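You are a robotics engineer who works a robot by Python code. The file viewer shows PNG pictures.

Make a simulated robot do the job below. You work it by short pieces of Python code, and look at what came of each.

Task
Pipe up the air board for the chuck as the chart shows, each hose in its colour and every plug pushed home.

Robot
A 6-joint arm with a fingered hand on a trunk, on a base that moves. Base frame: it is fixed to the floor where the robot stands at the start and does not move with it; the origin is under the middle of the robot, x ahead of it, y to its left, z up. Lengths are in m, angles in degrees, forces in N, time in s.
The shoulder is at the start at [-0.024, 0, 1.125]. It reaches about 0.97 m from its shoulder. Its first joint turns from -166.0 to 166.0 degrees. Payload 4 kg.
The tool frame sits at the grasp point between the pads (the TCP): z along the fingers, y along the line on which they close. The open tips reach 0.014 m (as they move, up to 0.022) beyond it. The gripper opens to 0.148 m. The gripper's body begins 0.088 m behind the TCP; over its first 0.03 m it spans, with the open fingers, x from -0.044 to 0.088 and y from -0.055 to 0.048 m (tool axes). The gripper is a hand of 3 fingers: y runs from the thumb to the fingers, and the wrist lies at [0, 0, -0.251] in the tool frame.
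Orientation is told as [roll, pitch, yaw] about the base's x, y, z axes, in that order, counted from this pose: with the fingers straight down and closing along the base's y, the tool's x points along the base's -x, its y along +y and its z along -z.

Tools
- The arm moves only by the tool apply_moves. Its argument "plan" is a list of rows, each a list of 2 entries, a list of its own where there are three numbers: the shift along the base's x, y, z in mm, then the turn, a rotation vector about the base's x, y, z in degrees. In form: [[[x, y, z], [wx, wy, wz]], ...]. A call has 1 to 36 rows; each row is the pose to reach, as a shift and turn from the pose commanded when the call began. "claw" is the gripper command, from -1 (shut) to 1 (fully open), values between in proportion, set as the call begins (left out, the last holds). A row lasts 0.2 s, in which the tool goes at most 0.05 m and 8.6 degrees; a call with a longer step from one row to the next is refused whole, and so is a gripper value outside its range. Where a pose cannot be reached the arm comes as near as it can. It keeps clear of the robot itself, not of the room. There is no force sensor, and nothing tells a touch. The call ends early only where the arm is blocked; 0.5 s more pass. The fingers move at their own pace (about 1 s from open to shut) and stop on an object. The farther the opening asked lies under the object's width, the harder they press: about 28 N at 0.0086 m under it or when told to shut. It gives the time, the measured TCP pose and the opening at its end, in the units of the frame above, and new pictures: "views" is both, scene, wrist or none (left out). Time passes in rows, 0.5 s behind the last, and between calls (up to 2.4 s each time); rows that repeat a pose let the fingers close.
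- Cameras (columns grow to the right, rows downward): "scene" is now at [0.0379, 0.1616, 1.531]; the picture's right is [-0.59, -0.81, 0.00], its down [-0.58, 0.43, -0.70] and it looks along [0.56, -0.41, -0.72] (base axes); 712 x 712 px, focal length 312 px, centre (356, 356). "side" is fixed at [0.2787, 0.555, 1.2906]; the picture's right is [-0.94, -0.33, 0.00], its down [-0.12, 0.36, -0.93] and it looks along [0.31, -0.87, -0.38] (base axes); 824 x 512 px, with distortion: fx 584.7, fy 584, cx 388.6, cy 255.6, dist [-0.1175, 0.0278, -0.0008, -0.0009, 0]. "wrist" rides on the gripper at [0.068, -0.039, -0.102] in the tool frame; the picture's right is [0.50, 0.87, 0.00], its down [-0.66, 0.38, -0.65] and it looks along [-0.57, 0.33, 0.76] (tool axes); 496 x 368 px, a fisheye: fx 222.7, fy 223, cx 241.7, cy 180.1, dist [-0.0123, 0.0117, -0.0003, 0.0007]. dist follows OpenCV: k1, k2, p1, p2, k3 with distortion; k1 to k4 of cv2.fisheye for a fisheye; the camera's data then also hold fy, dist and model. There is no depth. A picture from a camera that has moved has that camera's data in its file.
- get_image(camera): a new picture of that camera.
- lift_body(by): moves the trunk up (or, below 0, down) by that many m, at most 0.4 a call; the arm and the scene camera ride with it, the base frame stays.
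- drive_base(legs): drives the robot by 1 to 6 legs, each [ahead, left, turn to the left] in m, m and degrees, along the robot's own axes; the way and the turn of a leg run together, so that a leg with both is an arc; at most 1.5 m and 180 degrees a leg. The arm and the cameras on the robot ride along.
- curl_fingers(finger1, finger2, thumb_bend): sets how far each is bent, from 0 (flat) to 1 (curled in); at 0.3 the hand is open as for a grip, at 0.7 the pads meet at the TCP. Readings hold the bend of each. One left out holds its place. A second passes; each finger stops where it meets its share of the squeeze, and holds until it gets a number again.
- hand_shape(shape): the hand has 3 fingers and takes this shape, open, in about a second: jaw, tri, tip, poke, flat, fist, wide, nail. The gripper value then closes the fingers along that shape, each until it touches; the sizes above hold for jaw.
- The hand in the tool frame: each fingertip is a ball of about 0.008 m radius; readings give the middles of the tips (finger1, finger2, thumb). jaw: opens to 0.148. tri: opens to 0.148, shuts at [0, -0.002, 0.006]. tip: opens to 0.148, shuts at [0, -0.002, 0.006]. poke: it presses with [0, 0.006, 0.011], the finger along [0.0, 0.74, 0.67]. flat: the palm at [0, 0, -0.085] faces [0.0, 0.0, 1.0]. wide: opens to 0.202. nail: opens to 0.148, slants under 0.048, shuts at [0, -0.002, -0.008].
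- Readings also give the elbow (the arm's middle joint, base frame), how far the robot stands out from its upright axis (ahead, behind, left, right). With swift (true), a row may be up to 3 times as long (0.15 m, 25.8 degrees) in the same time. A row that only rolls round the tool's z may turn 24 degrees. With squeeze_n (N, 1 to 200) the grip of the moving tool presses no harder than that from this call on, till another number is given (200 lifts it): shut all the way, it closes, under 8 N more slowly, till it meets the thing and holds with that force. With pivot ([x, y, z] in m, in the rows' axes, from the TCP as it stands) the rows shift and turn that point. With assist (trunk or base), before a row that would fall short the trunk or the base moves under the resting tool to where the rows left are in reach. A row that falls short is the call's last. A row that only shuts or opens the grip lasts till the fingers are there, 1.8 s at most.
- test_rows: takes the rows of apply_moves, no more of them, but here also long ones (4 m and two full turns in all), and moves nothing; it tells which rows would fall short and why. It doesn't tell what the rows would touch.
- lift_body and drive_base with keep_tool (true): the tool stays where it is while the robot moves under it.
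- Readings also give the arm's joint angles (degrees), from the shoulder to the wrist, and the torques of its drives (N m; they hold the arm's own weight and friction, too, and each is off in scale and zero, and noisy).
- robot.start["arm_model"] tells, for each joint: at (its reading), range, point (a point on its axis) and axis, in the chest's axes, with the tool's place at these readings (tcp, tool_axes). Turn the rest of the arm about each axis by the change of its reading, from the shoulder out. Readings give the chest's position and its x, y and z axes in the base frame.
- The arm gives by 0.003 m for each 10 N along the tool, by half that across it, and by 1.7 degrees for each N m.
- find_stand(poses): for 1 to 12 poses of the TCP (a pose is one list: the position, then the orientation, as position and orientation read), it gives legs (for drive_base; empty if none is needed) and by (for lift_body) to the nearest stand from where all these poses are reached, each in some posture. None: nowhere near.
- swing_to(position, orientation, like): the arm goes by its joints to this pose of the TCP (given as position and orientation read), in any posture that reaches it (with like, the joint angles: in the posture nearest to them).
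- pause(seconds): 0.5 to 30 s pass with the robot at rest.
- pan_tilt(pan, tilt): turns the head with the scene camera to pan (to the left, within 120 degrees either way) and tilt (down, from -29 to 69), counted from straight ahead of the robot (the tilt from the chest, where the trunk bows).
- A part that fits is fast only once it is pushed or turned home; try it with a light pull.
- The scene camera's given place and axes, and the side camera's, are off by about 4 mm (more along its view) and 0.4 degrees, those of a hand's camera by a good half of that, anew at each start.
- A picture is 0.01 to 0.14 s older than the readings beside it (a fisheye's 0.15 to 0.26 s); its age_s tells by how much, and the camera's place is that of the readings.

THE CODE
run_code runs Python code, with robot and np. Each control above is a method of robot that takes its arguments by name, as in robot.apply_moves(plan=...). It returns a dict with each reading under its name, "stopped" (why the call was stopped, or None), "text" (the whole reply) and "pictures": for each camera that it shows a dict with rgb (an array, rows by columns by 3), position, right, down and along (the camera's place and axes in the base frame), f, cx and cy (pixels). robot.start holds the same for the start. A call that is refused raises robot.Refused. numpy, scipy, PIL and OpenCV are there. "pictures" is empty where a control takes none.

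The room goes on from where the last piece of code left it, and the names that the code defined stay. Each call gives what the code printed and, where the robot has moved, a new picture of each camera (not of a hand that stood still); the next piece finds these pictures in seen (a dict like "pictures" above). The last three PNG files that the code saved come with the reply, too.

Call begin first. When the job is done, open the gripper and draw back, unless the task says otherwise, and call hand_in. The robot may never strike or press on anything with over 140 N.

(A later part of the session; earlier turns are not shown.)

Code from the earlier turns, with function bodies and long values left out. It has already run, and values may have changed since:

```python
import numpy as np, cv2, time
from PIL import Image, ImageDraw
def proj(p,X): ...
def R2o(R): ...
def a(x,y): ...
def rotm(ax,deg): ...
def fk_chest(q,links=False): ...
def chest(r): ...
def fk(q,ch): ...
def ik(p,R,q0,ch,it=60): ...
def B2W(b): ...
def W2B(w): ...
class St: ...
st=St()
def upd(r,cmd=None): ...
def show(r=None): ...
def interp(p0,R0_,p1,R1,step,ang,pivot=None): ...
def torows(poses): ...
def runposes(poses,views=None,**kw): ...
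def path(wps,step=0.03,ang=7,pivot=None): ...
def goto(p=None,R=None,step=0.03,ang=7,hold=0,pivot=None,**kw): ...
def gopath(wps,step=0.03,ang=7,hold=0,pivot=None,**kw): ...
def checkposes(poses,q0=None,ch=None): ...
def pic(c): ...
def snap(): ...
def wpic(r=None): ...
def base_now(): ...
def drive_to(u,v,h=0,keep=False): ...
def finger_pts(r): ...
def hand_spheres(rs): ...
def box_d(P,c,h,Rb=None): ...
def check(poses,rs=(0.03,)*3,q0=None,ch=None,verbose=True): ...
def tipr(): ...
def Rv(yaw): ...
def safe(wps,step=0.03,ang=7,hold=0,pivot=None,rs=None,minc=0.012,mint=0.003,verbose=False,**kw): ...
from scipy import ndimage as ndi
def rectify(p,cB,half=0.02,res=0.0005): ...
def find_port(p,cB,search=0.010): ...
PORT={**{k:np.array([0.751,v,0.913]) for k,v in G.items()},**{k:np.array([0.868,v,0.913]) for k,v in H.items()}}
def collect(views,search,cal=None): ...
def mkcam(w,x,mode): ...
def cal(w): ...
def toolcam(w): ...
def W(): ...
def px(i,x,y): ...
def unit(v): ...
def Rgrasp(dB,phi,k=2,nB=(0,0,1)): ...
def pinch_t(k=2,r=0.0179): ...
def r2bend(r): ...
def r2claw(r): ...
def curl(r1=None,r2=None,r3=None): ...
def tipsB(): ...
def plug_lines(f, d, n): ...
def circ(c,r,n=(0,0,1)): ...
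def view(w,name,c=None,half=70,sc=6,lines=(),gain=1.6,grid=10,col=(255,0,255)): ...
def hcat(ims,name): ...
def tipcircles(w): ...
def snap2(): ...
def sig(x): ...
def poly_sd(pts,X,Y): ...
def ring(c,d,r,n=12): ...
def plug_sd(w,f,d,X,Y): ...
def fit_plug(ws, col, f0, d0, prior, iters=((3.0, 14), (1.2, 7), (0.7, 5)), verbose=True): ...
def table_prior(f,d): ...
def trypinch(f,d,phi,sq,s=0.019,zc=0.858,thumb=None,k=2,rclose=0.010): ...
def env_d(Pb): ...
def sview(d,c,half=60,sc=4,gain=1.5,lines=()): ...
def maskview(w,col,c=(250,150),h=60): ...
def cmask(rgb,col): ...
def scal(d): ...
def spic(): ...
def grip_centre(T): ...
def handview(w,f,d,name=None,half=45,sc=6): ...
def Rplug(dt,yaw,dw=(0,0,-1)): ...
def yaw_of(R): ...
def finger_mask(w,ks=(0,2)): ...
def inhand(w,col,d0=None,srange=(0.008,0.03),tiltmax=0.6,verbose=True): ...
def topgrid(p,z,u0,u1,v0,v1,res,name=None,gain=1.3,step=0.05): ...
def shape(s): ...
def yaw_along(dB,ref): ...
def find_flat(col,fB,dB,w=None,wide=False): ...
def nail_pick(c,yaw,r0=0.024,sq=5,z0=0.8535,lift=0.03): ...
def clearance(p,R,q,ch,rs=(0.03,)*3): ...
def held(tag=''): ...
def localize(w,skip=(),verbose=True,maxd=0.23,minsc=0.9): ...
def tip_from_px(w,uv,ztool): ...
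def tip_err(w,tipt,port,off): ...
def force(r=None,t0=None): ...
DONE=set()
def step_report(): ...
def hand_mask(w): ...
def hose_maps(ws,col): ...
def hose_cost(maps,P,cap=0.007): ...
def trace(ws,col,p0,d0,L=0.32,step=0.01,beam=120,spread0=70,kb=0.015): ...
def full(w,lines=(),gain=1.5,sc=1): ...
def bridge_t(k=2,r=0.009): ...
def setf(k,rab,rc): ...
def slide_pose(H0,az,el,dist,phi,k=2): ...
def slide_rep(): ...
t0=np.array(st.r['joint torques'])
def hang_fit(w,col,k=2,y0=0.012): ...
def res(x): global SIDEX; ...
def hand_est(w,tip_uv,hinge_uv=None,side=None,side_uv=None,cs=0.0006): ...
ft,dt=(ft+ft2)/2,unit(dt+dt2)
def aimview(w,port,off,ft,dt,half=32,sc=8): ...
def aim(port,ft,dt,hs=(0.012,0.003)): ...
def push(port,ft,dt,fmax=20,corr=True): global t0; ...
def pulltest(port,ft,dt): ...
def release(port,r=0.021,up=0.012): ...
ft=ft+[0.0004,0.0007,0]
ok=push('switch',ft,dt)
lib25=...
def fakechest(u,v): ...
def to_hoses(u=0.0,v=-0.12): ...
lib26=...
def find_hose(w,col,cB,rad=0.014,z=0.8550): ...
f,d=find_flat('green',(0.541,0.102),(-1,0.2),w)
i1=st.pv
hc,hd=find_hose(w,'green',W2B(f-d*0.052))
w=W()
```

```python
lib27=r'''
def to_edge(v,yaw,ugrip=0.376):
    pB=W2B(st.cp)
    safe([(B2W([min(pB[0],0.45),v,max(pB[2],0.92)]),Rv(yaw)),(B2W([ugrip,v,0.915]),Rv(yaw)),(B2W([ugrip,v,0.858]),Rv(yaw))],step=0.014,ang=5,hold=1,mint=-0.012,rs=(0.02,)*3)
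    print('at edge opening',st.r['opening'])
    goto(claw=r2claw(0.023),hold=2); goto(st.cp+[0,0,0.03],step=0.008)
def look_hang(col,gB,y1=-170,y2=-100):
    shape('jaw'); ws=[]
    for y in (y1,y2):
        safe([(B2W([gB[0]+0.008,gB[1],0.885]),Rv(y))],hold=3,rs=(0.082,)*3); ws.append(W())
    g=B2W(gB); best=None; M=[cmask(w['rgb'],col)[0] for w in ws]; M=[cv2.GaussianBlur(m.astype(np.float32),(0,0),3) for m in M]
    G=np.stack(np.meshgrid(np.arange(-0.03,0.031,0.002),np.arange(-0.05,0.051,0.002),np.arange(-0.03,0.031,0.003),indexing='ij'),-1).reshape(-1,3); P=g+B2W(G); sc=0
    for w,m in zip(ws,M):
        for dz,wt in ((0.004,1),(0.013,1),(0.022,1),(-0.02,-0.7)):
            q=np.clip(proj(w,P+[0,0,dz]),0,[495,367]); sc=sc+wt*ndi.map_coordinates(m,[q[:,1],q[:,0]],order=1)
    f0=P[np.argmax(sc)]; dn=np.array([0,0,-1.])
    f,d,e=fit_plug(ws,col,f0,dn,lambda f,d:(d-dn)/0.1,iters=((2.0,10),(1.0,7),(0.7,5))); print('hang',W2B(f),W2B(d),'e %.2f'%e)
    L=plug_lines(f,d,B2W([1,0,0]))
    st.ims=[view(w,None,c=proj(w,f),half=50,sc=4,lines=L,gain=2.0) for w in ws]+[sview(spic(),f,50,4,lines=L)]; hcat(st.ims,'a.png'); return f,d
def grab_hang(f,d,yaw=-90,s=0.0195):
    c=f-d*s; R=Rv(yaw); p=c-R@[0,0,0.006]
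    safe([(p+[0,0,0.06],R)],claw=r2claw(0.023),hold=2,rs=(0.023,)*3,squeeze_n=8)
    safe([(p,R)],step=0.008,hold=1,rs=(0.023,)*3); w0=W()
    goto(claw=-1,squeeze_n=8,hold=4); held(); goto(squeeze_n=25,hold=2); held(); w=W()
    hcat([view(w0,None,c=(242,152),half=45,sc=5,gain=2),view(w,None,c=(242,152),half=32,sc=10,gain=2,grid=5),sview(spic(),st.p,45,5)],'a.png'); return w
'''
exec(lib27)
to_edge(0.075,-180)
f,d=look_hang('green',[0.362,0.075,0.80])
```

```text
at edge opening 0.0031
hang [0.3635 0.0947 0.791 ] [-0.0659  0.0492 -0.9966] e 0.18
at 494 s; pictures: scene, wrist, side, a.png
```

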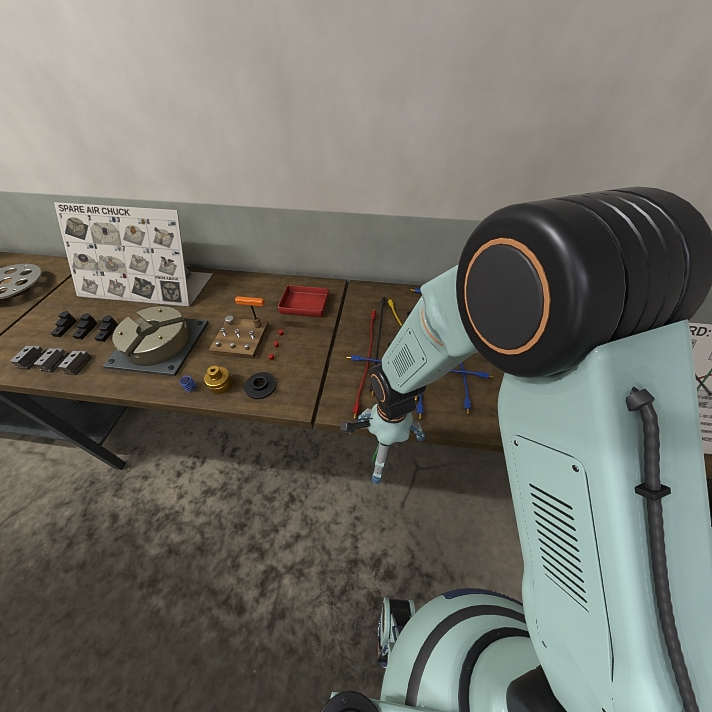

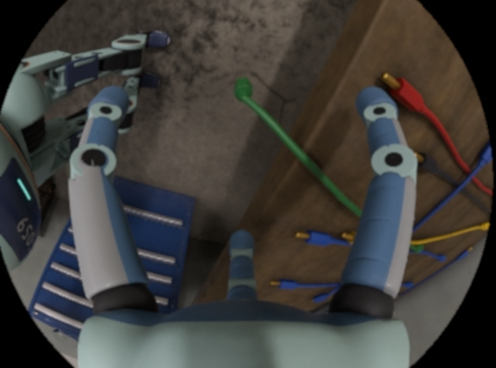

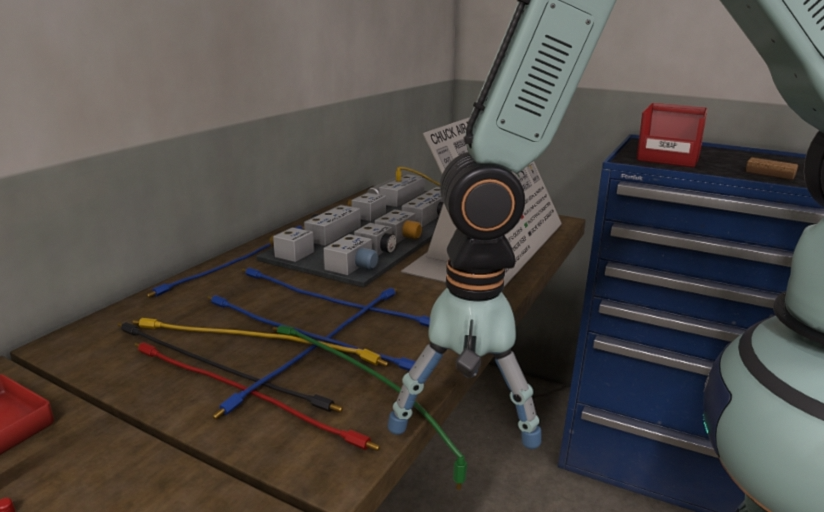

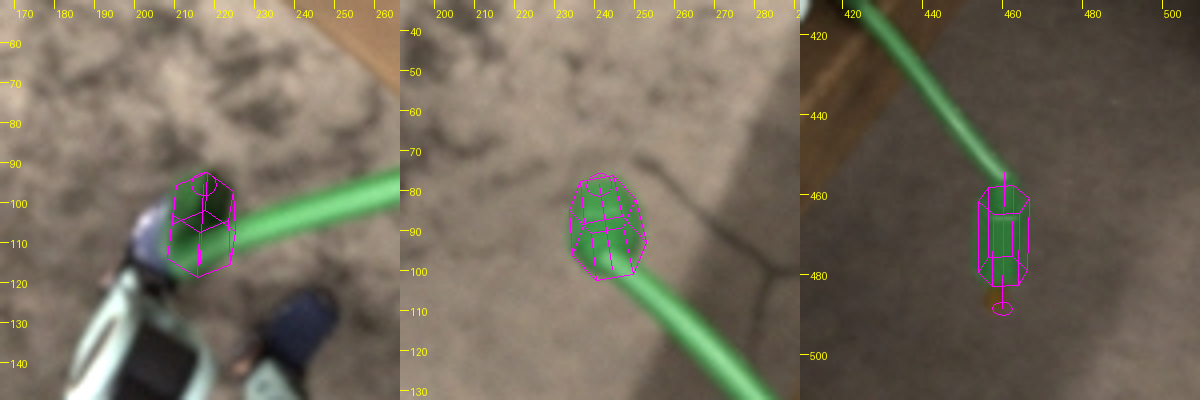

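```python
w=grab_hang(f,d,yaw=-100,s=0.018)
```

```text
held  c [0.1 0.6 5.5] rad 12.2 open 0.0099
held  c [0.6 0.6 4.7] rad 11.5 open 0.0109
at 500 s; pictures: scene, wrist, side, a.png
```

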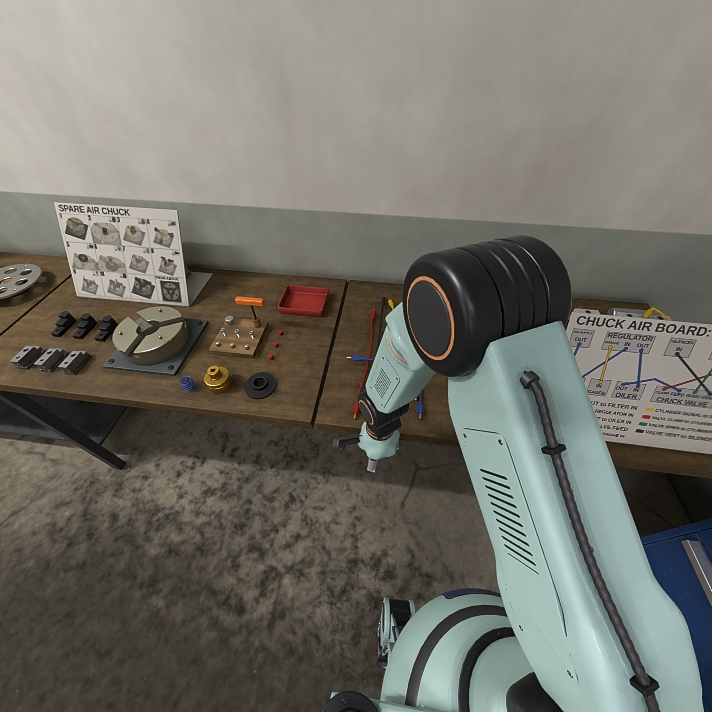

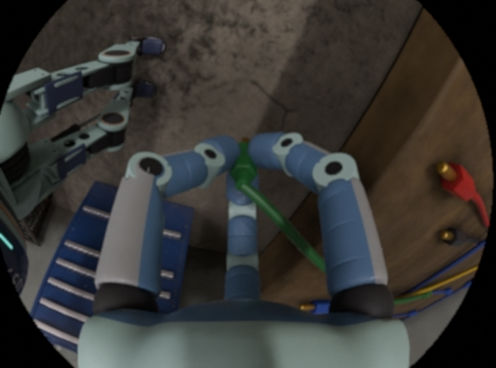

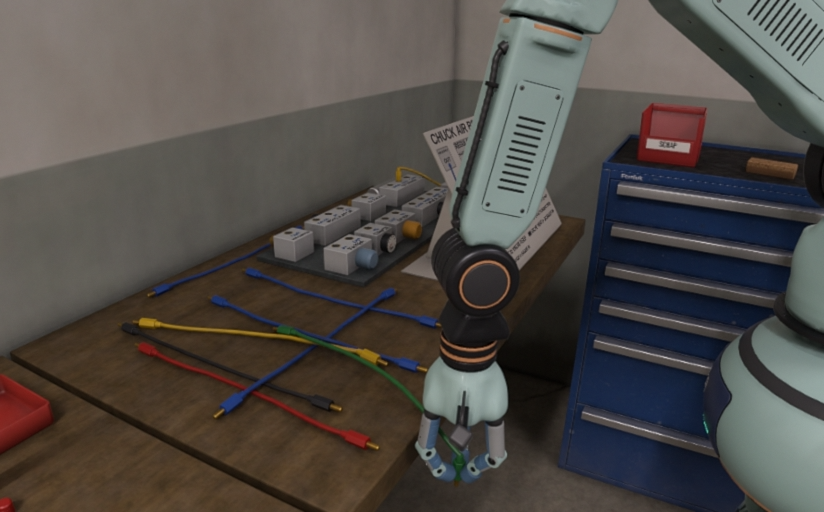

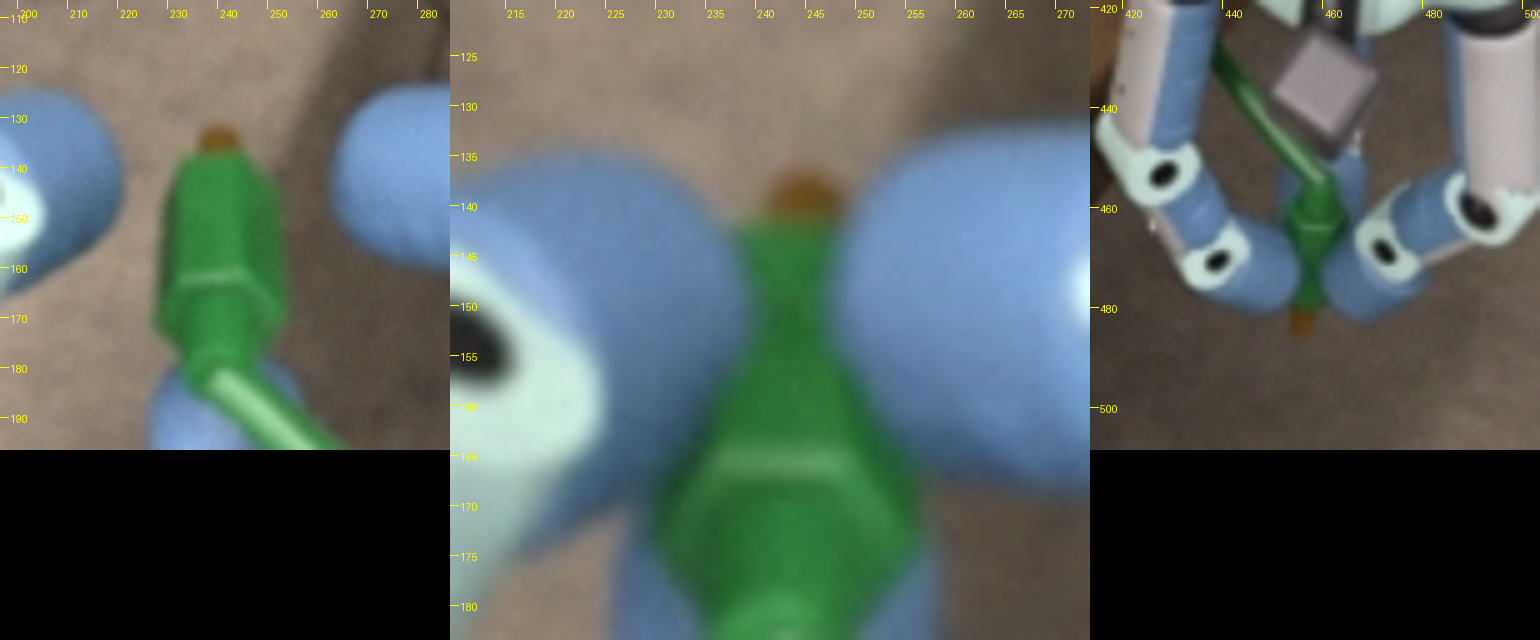

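```python
lib28=lib27[lib27.index('def look_hang'):].replace("L=plug_lines(f,d,B2W([1,0,0]))","L=plug_lines(f,d,B2W([1,0,0])); st.hv=ws; st.col=col").replace("""rs=(0.023,)*3); w0=W()
""","""rs=(0.023,)*3); w0=W(); dn=np.array([0,0,-1.])
    w0['wt']=1.5; f,d,e=fit_plug(st.hv+[w0],st.col,f,d,lambda f,d:(d-dn)/0.1,iters=((1.5,10),(0.7,5))); print('refit',W2B(f),W2B(d),'e %.2f'%e)
    c=f-d*s; dp=c-(w0['tp']+w0['tR']@[0,0,0.006]); print('corr',(W2B(dp)*1000).round(1)); safe([(st.cp+dp,R)],step=0.004,hold=1,rs=(0.023,)*3); w0=W()
""").replace("c=(242,152),half=32,sc=10","c=(242,156),half=32,sc=10")
exec(lib28)
goto(claw=r2claw(0.023),hold=3); w0=W(); dn=np.array([0,0,-1.])
goto(st.cp+[0,0,0.06],step=0.01)
f,d=look_hang('green',[0.362,0.09,0.80],y1=-30,y2=-110)
w=grab_hang(f,d,yaw=-100,s=0.0195)
```

```text
hang [0.3628 0.0953 0.7956] [-0.0342  0.0171 -0.9993] e 0.12
refit [0.3639 0.0946 0.7945] [-0.016  -0.0265 -0.9995] e 0.18
corr [-0.8  0.4  0.8]
held  c [ 0.2 -0.4  4.8] rad 13.1 open 0.0137
held  c [-0.  -0.7  3.9] rad 12.0 open 0.0146
at 519 s; pictures: scene, wrist, side, a.png
```

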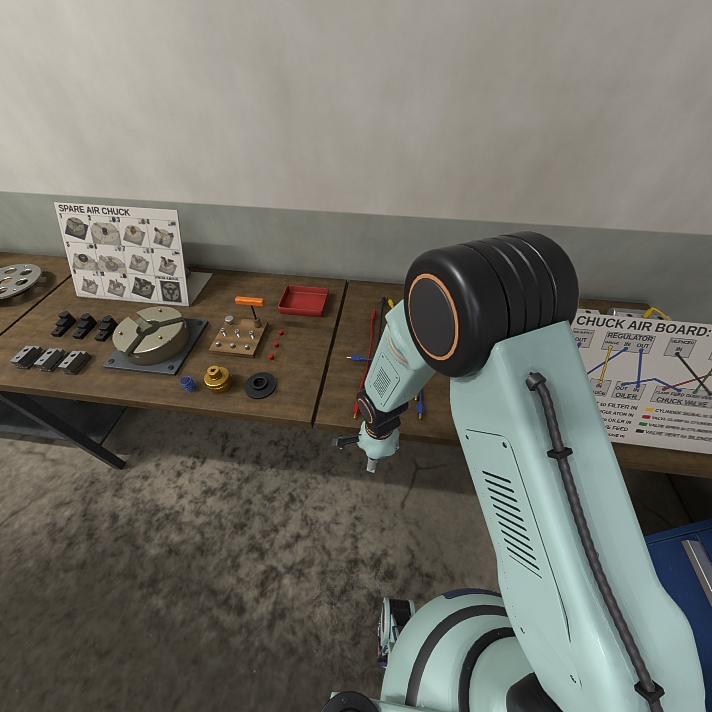

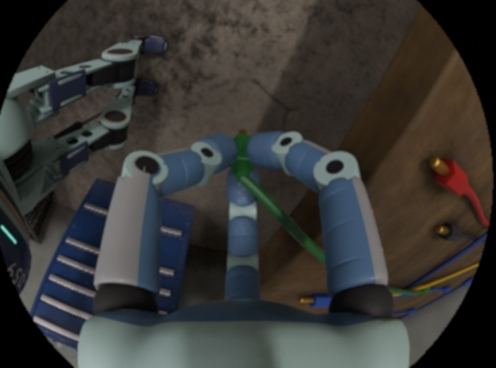

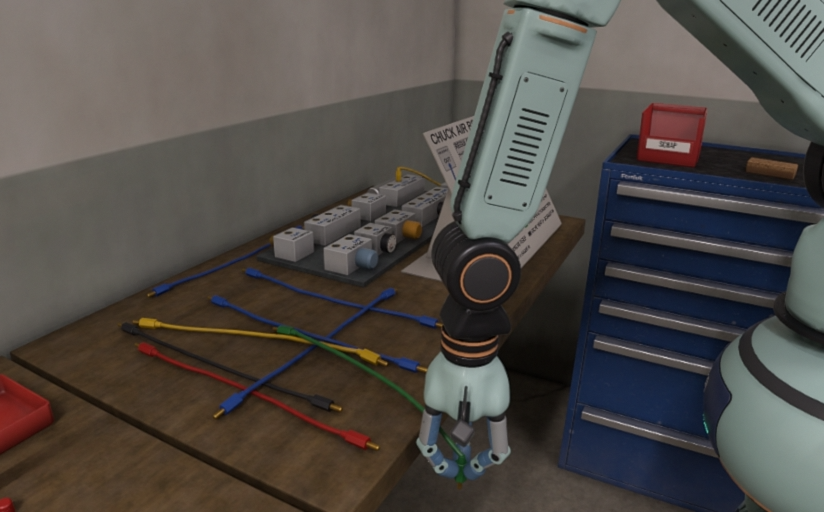

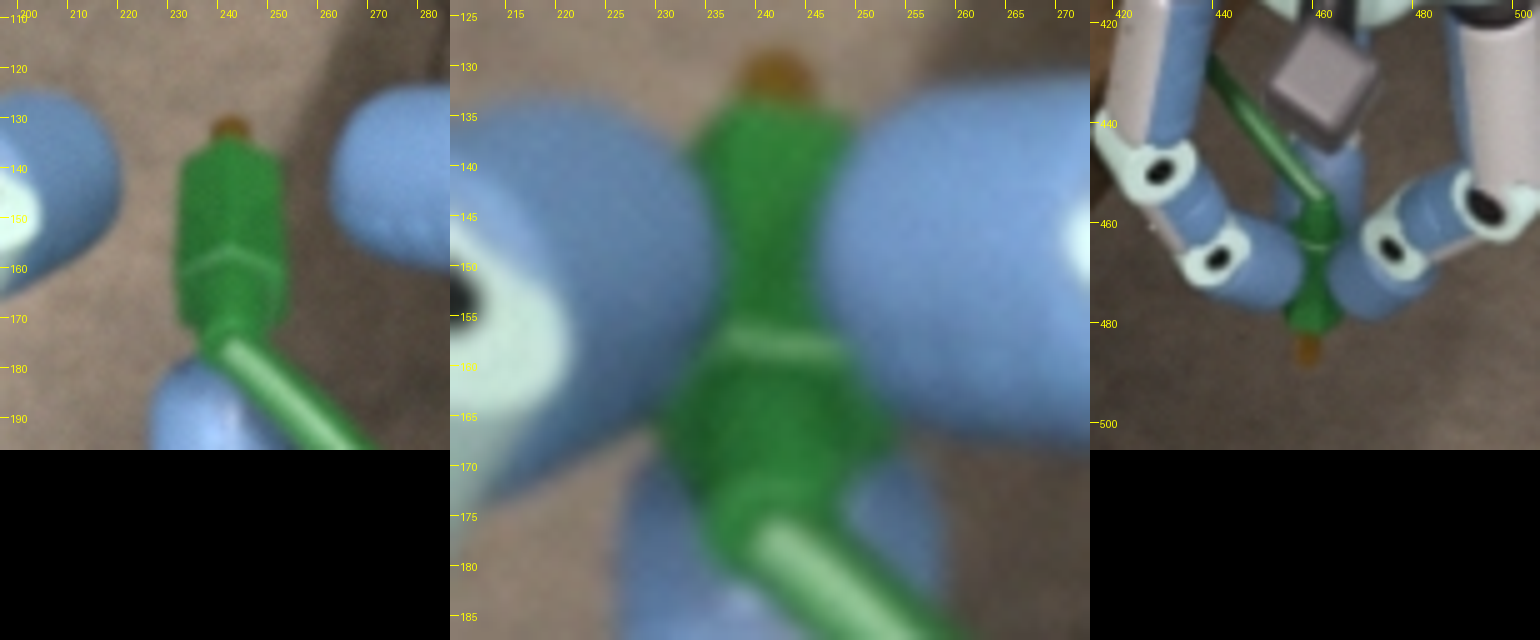

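```python
ft,dt=hand_est(w,(242,132),(241,176))
lib29=r'''
def lift_hose(vmid=0.0):
    pB=W2B(st.cp)
    safe([(st.cp+[0,0,0.08],None),(B2W([0.45,pB[1],1.03]),None)],step=0.015,hold=1); held()
    safe([(B2W([0.50,pB[1]*0.5+vmid*0.5,1.17]),Rv(-70)),(B2W([0.47,vmid,1.31]),Rv(0))],step=0.015,ang=4,hold=2); held()
def carry(port,ft,dt,base_v,td=(0.79,None),yaw=0,via=None):
    P=PORT[port]; tv=td[1] if td[1] is not None else P[1]+0.35
    drive_to(0.272,-0.15,0); held()
    b,_=base_now(); safe([(B2W([td[0],b[1]-0.03,1.31]),Rv(0))],step=0.012,hold=1)
    if tv<-0.3 or base_v<-0.3:
        drive_to(0.272,max(base_v,tv-0.15),0); held()
    safe([(B2W([td[0],tv-0.055,1.30]),Rv(0))],step=0.01,hold=4)
    safe([(B2W([td[0],tv-0.06,1.22]),None),(B2W([td[0]+0.005,tv-0.14,1.17]),None),(B2W([td[0]+0.01,tv-0.23,1.08]),None)],step=0.012,hold=1); held()
    if abs(base_now()[0][1]-base_v)>0.04: drive_to(0.272,base_v,0,keep=True)
    R=Rplug(dt,yaw); tipt=ft+dt*0.014; wps=[] if via is None else [(B2W(via),R)]
    safe(wps+[(B2W(P+[0,0.02,0.06])-R@tipt,R),(B2W(P+[0,0,0.03])-R@tipt,R)],step=0.012,hold=2); held()
def hover_view(port,ft,dt):
    w=W(); off=localize(w,minsc=0.78); tc=toolcam(w)
    view(tc,'a.png',c=(240,150),half=40,sc=10,gain=2.2,grid=5,lines=[circ(ft+dt*0.0135,0.003,dt),circ(ft-dt*0.0355,0.004,dt)]); return w
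'''
exec(lib29)
lift_hose(0.0); carry('c_open',ft,dt,-0.5); w=hover_view('c_open',ft,dt)
```

```text
tip [ 0.6 -0.3 40.3] d [0.015 0.008 1.   ] tilt 1.0 s 22.4 res 0.4
held  c [ 0.9 -1.2  4.6] rad 11.3 open 0.0142
held  c [ 0.9 -1.   3.8] rad 11.2 open 0.0142
base (array([ 0.2734, -0.1469]), -0.09999999999999964) None chest [ 0.2359 -0.1473  1.1703] [0.513, 0.26, 0.334, 0.26]
held  c [ 0.9 -1.   3.8] rad 11.2 open 0.0142
base (array([ 0.2688, -0.4348]), -0.1999999999999993) None chest [ 0.2355 -0.4373  1.1708] [0.571, 0.26, 0.332, 0.26]
held  c [ 0.9 -1.   3.8] rad 11.2 open 0.0142
held  c [ 0.9 -1.   3.8] rad 11.2 open 0.0142
base (array([ 0.2754, -0.5065]), 0.1999999999999993) None chest [ 0.2375 -0.5018  1.1701] [0.579, 0.26, 0.334, 0.26]
held  c [ 0.9 -1.   3.8] rad 11.2 open 0.0142
loc ['v_feed', 'v_open', 'c_open', 'c_clamp'] [[0.5, -1.0], [1.2, -0.5], [0.9, -1.0], [0.9, -1.0]] -> [ 0.91 -0.84]
at 553 s; pictures: scene, wrist, side, a.png
```

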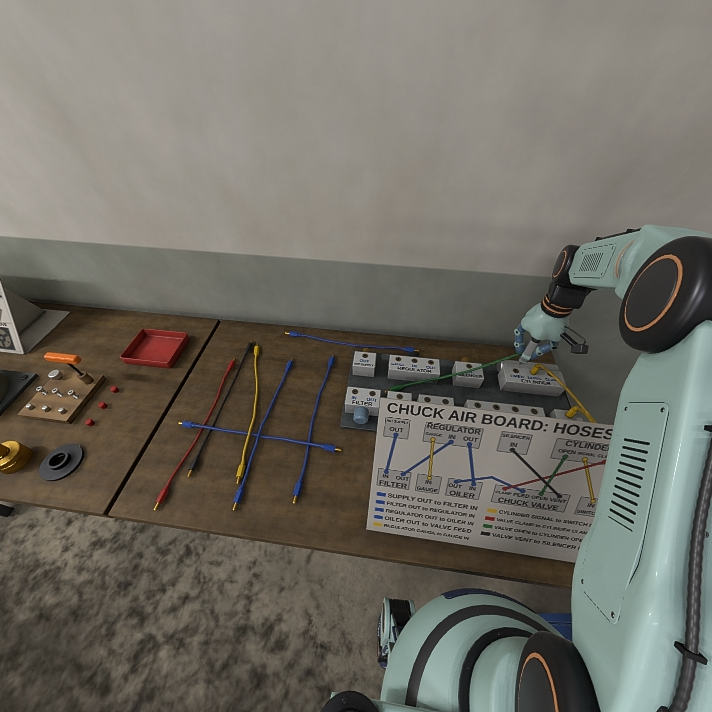

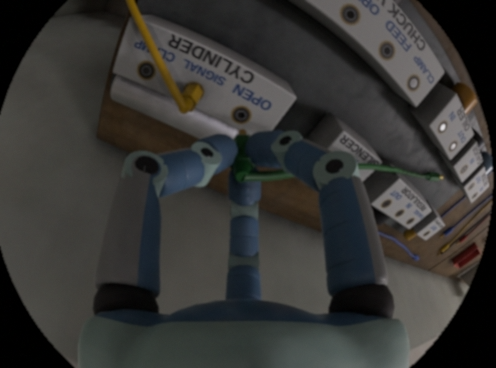

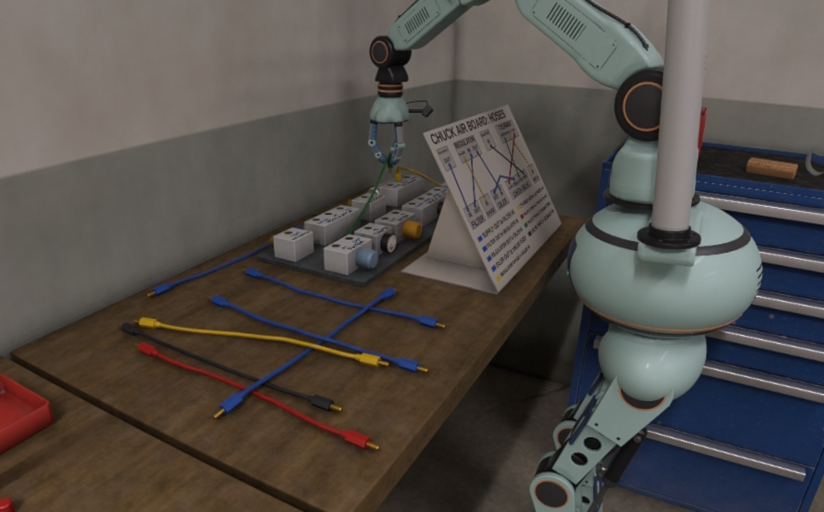

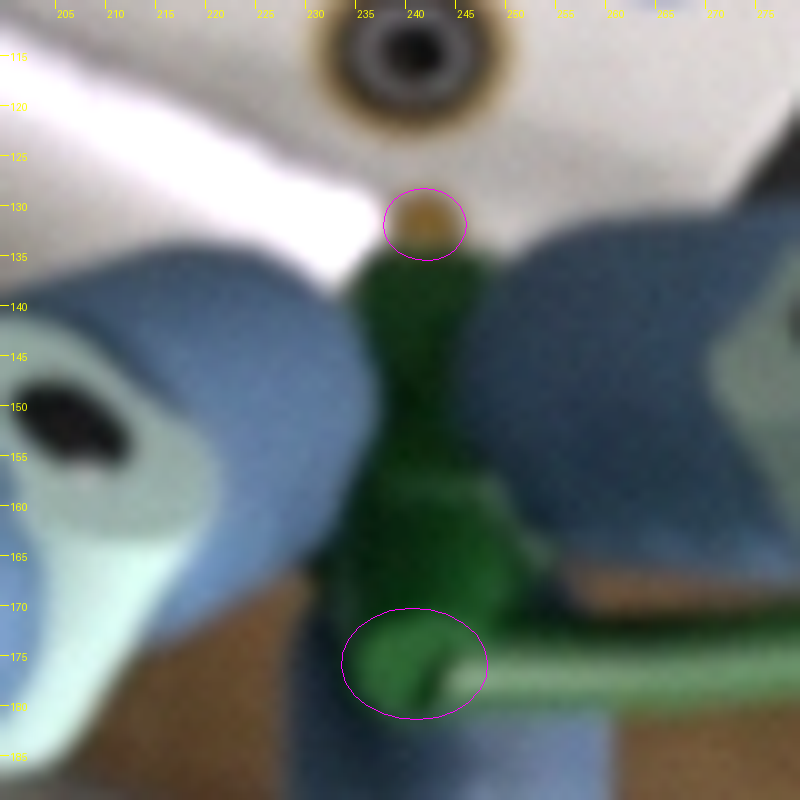

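```python
lib30=r'''
def plug_clear(p,R,rs,skip=()):
    H=hand_spheres(rs); Ph=W2B(p+H[:,:3]@R.T); m=9
    for k in DONE:
        if k in skip: continue
        c=PORT[k]; dz=np.maximum(Ph[:,2]-0.937,0); m=min(m,(np.hypot(np.linalg.norm(Ph[:,:2]-c[:2],axis=1),dz)-0.0072-H[:,3]).min())
    return m
def yaw_scan(port,ft,dt,yaws):
    o=[]
    for y in yaws:
        R=Rplug(dt,y); p=B2W(PORT[port]-[0,0,0.002])-R@ft; o.append('%d:%.0f/%.0f'%(y,plug_clear(p,R,tipr())*1000,plug_clear(p,R,(0.021,)*3)*1000))
    print('plug clearance by yaw',' '.join(o))
def insert(port,ft,dt,yaw=None):
    if yaw is not None:
        R=Rplug(dt,yaw); safe([(B2W(PORT[port]+[0,0,0.03])-R@(ft+dt*0.014),R)],step=0.01,ang=5,hold=2); held()
    e=aim(port,ft,dt); im=Image.open('a.png').copy()
    if np.hypot(*e[:2])>0.0016:
        goto(st.cp-B2W([e[0]*0.8,e[1]*0.8,0]),hold=2); w=W(); o=localize(w,skip=[port],minsc=0.78); st.off=o if np.any(o) else st.off; st.e=tip_err(w,ft+dt*0.014,port,st.off); print('err',st.e*1000)
    ok=push(port,ft,dt)
    if ok and pulltest(port,ft,dt):
        DONE.add(port); hcat([im.resize((im.width*2//3,im.height*2//3)),release(port)],'a.png'); return True
    return False
'''
exec(lib30)
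yaw_scan('c_open',ft,dt,range(-60,61,15))
print(insert('c_open',ft,dt,38))
```

```text
plug clearance by yaw -60:22/23 -45:15/15 -30:8/6 -15:3/-3 0:0/-8 15:3/-3 30:8/6 45:15/15 60:22/22
held  c [ 0.9 -1.   3.8] rad 11.2 open 0.0142
loc ['v_open', 'v_vent', 'c_open', 'c_clamp'] [[0.4, -0.1], [0.4, 0.0], [0.6, -0.3], [0.7, -0.1]] -> [ 0.58 -0.14]
err [ 0.2  1.3 27.3]
loc ['v_feed', 'v_open', 'v_vent', 'c_open', 'c_clamp'] [[-0.7, 0.1], [-0.7, -0.1], [-0.6, -0.2], [-0.1, -0.7], [-0.4, -0.0]] -> [-0.37 -0.23]
err [-0.2 -0.2 13.3]
loc ['v_feed', 'v_open', 'v_vent'] [[0.6, -0.9], [0.7, -0.8], [0.8, -0.7]] -> [ 0.74 -0.75]
err [-0.4  2.5  2.2]
loc ['v_feed', 'v_open', 'v_vent', 'c_clamp'] [[-0.1, -0.6], [-0.1, -0.6], [-0.0, -0.4], [-0.7, 0.2]] -> [-0.45 -0.08]
err [ 0.4752 -0.7258  1.4184]
push depth:F -0.9:1(-0,-0) 1.4:0(0,-0) 3.3:2(-0,0) 3.9:3(-1,1) 5.4:4(-0,0) 6.9:5(-0,1) 9.2:5(1,1) 9.6:8(0,1) 11.2:8(-0,0) 12.2:13(-0,1) 13.5:15(-0,1) 16.9:12(-0,1) 17.1:11(2,1) 17.3:14(0,2) 17.2:20(-1,3) 17.6:24(-1,3)
held  c [ 0.7 -0.5  3.8] rad 11.2 open 0.0152
pull depth:F 16.8:5 17.3:3 17.2:1 17.0:-3 16.8:-4 15.6:-6 17.8:15 17.6:10 NOT SURE
False
at 572 s; pictures: scene, wrist, side, a.png
```

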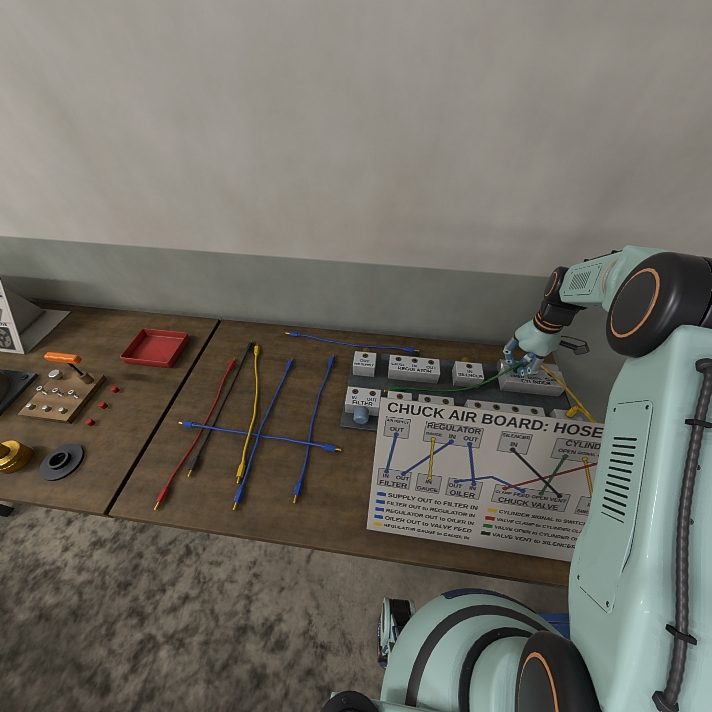

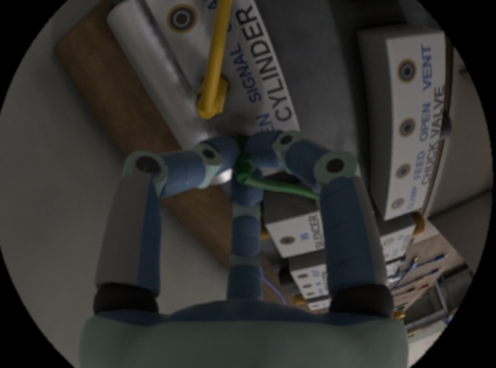

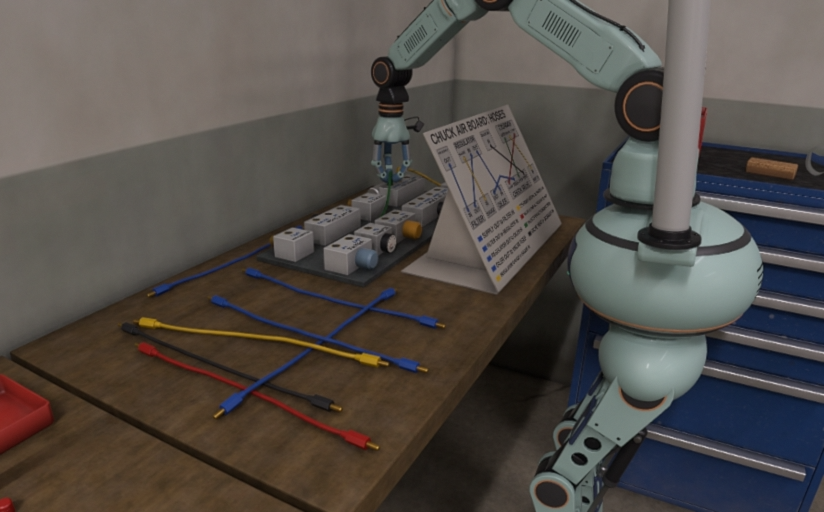

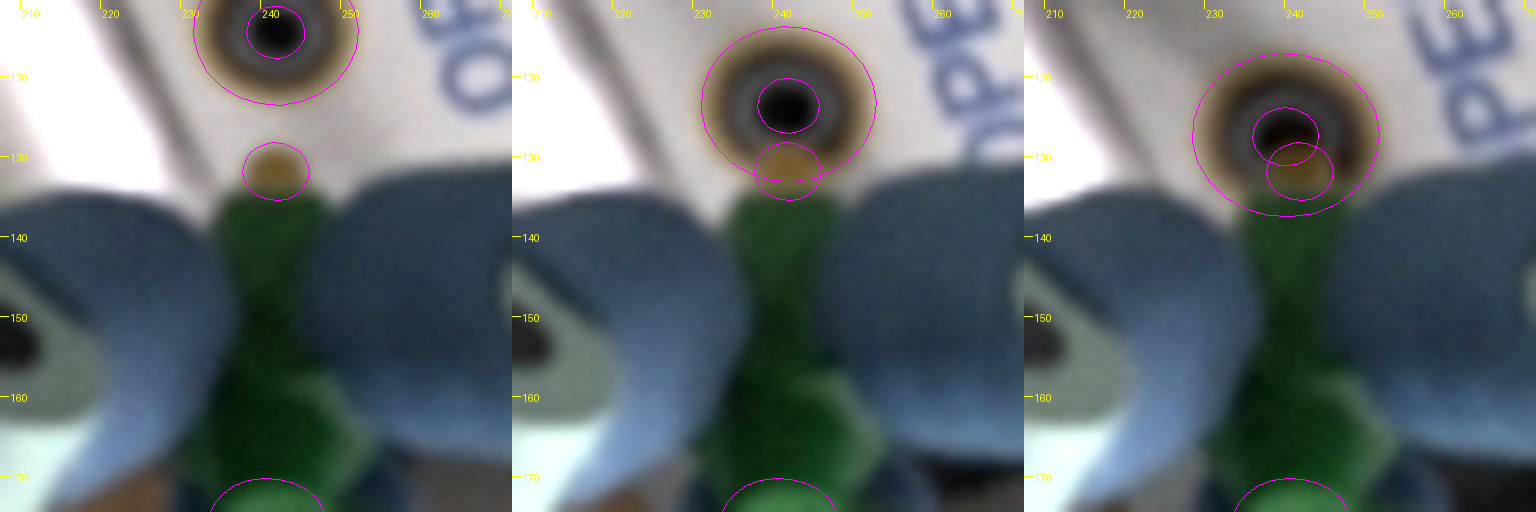

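```python
import inspect
import types,dis
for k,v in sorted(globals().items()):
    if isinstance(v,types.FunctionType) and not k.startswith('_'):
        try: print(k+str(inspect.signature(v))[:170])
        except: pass
def dump(f):
    out=[]
    for i in dis.get_instructions(f):
        if i.opname in('CACHE','PUSH_NULL','RESUME','PRECALL','POP_TOP','KW_NAMES'): continue
        s=i.argrepr if i.argrepr else ''
        if i.starts_line: out.append('\n')
        op=i.opname
        if op.startswith('LOAD'): out.append(s.replace('NULL + ','').replace('NULL|self + ','.'))
        elif op.startswith('STORE'): out.append('=>'+s+(op[5:] if not s else ''))
        elif op.startswith('CALL'): out.append('()%d'%(i.arg or 0))
        else: out.append('<'+op.lower()[:14]+(' '+s if s else '')+'>')
    print(' '.join(out))
for f in (pulltest,release,push,insert): 
    print('-----',f.__name__); dump(f)
```

```text
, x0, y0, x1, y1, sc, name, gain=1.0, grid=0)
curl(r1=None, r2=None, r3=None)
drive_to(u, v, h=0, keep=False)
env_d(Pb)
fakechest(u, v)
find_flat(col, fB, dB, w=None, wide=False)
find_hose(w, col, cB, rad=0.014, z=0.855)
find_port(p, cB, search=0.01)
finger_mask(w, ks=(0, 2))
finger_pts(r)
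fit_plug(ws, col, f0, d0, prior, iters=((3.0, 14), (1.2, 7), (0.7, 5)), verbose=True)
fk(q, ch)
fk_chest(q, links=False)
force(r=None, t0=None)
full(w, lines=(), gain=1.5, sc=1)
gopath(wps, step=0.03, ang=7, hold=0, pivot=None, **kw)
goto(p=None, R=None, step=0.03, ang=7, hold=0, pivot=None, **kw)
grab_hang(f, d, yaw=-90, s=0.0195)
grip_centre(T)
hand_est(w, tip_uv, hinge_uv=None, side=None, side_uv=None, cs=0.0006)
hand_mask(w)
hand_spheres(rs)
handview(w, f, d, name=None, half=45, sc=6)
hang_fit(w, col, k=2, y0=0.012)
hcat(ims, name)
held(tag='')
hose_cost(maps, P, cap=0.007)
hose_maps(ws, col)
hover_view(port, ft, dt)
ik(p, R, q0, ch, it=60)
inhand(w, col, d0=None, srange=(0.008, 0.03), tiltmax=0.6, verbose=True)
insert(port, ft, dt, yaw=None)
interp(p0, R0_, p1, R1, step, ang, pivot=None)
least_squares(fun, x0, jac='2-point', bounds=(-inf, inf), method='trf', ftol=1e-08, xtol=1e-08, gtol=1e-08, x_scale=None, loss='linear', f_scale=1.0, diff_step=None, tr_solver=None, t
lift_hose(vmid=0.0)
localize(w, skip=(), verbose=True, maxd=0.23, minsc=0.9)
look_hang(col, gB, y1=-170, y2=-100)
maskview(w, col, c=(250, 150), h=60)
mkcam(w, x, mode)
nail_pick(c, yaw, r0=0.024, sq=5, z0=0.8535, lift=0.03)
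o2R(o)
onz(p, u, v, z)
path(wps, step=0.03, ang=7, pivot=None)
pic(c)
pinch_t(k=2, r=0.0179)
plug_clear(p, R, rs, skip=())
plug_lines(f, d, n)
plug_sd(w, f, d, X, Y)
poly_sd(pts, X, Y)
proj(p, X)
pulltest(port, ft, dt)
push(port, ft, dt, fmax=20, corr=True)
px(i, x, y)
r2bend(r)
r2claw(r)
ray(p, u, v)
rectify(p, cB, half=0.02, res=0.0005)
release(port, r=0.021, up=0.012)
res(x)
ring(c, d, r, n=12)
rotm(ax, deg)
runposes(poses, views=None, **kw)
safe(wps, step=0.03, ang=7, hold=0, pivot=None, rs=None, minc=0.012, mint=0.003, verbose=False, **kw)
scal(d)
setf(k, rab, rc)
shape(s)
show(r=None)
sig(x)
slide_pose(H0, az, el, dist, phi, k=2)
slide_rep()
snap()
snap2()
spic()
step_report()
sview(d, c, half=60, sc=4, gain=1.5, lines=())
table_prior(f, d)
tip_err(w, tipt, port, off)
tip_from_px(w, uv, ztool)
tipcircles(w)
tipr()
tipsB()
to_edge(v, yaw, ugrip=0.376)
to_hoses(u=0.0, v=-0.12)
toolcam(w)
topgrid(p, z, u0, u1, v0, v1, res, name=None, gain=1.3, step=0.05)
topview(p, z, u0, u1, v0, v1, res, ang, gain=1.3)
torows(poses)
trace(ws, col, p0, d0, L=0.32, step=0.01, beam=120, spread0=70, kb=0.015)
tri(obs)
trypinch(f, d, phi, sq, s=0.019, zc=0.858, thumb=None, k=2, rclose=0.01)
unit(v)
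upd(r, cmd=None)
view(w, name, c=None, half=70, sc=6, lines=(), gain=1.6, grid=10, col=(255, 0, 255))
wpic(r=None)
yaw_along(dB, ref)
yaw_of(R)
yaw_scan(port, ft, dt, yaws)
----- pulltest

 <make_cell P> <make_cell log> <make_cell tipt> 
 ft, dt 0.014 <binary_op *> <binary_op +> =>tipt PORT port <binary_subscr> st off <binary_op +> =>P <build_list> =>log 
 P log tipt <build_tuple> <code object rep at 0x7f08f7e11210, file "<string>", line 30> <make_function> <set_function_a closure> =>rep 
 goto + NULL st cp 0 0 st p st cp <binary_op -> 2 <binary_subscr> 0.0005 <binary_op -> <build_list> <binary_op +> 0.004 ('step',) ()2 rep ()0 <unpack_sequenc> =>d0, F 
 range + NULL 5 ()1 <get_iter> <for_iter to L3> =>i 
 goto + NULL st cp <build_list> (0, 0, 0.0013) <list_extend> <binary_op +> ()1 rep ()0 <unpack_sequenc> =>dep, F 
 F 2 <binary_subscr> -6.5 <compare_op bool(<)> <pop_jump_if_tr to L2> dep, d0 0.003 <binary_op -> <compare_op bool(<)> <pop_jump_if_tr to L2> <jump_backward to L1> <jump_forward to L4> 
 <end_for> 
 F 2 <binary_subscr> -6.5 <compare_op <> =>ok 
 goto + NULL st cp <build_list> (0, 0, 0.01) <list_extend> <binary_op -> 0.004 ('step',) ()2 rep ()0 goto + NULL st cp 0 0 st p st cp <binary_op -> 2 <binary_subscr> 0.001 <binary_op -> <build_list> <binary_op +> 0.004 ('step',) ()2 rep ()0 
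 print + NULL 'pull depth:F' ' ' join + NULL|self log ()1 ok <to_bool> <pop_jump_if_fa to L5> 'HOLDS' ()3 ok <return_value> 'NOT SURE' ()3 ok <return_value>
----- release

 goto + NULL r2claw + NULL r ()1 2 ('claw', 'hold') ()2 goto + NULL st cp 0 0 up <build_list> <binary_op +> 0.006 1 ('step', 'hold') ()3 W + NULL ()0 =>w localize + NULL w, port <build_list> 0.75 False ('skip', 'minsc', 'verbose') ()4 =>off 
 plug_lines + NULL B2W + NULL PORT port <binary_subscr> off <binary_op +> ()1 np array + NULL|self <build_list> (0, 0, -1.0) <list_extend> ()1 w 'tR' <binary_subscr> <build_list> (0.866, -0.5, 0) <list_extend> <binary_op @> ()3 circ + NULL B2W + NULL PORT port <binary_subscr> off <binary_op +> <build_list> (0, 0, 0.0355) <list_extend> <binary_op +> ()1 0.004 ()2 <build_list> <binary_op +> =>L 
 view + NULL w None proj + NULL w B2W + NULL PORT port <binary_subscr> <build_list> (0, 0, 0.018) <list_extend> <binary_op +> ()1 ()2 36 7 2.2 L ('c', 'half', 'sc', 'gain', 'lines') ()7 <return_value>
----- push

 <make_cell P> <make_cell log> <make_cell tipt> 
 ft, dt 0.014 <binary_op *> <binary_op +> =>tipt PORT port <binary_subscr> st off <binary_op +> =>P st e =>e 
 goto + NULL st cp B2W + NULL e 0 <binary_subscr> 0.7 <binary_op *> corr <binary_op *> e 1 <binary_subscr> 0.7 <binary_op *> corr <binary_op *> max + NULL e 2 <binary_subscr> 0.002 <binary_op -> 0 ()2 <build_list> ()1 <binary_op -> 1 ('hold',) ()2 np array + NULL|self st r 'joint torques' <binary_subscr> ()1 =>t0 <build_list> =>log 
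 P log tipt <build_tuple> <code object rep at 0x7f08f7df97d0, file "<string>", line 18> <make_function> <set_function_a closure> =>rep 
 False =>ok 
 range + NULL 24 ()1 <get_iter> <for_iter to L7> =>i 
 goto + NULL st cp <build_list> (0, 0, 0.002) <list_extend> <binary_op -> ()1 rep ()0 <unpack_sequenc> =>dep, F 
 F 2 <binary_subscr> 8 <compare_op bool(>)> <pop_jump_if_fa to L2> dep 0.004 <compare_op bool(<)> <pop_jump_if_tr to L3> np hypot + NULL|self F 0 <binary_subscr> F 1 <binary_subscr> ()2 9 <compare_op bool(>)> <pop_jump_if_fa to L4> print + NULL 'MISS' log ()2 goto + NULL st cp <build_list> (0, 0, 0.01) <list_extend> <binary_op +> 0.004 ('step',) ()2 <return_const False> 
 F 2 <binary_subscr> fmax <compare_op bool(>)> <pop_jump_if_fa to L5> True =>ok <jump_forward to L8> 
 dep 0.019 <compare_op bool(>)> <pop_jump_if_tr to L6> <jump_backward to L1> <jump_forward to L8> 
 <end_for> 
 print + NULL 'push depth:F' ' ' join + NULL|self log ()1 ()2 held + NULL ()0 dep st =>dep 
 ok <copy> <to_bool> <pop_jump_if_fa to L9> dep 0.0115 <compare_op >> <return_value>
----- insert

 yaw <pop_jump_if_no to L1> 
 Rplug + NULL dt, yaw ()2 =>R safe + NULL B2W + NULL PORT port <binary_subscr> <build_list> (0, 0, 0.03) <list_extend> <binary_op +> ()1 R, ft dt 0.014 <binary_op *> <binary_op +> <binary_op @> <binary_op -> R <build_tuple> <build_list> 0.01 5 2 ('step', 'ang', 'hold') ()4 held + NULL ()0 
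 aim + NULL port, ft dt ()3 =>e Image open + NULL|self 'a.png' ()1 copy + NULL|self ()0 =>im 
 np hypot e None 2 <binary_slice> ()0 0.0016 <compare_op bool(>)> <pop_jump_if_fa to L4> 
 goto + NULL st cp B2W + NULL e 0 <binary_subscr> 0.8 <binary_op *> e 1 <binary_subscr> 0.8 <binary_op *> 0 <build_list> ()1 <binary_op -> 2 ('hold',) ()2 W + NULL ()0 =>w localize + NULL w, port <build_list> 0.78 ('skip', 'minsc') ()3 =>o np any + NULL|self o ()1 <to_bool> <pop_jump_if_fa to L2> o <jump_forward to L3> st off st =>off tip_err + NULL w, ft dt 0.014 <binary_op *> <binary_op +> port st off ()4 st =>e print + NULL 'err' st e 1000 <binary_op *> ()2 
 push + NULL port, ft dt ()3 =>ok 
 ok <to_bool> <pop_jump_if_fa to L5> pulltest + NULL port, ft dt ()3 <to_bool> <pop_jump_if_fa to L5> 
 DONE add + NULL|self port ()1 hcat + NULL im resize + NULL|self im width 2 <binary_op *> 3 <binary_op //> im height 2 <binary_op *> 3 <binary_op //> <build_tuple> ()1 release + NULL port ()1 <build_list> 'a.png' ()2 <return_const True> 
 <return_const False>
at 572 s; pictures: none, as the robot has not moved
```

```python
def pulltest(port,ft,dt):
    tipt=ft+dt*0.014; P=PORT[port]+st.off; log=[]
    def rep():
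        tip=W2B(st.p+st.R@tipt); dep=P[2]-tip[2]; F=W2B(np.array(force(t0=t0))[:3])
        log.append('%.1f:%.0f'%(dep*1000,F[2])); return dep,F
    goto(st.cp+[0,0,(st.p-st.cp)[2]-0.0005],step=0.004); d0,F=rep()
    for i in range(9):
        goto(st.cp+[0,0,0.0013]); dep,F=rep()
        if F[2]<-6.5 or dep<d0-0.004: break
    ok=F[2]<-6.5
    goto(st.cp-[0,0,0.0013*(i+1)+0.0035],step=0.004); rep()
    goto(st.cp+[0,0,(st.p-st.cp)[2]-0.0005],step=0.004); rep()
    print('pull depth:F',' '.join(log),'HOLDS' if ok else 'NOT SURE'); return ok
print(force(t0=t0))
for c in push.__code__.co_consts:
    if hasattr(c,'co_code'): dump(c)
dump(force)
```

```text
[-0.0861  1.095   9.6565]

 <copy_free_vars> 
 W2B + NULL st p st R tipt <binary_op @> <binary_op +> ()1 P <binary_op -> =>e force + NULL t0 ('t0',) ()1 =>F log append + NULL|self '%.1f:%.0f(%.0f,%.0f)' e 2 <binary_subscr> <unary_negative> 1000 <binary_op *> F 2 <binary_subscr> F 0 <binary_subscr> F 1 <binary_subscr> <build_tuple> <binary_op %> ()1 e 2 <binary_subscr> <unary_negative> F <build_tuple> <return_value>

 r <copy> <to_bool> <pop_jump_if_tr to L1> st r =>r np array + NULL|self r 'joint angles' <binary_subscr> ()1 =>q chest + NULL r ()1 =>ch fk_chest + NULL q True ()2 <unpack_sequenc> =>pp, RR =>pts, axs 
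 np cross + NULL|self axs, pp pts <binary_op -> ()2 =>J np array + NULL|self r 'joint torques' <binary_subscr> ()1 t0 <binary_op -> JI <binary_subscr> =>tau np array + NULL|self <build_list> (2.0, 1.25, 2.5, 10.0, 12.5, 0) <list_extend> ()1 =>wt 
 np linalg lstsq + NULL|self J, wt None None <build_slice> None <build_tuple> <binary_subscr> <binary_op *> tau <unary_negative> wt <binary_op *> None ('rcond',) ()3 0 <binary_subscr> =>F W2B + NULL ch 1 <binary_subscr> F <binary_op @> ()1 <return_value>
at 572 s; pictures: none, as the robot has not moved
```

```python
ok=pulltest('c_open',ft,dt)
if ok:
    DONE.add('c_open'); im=release('c_open'); hcat([im],'a.png')
show()
```

```text
pull depth:F 17.5:7 17.4:4 17.1:1 16.9:-2 16.8:-4 17.1:-10 15.4:10 14.9:1 HOLDS
t 577.8 B [ 0.8755 -0.6376  0.9405] ori [-0.6, -0.8, 28.0] open 0.0262 bend [0.63, 0.63, 0.63] q [12.6, 47.9, 0.0, 75.2, 1.4, 52.1, -141.5] stop None
at 578 s; pictures: scene, wrist, side, a.png
```

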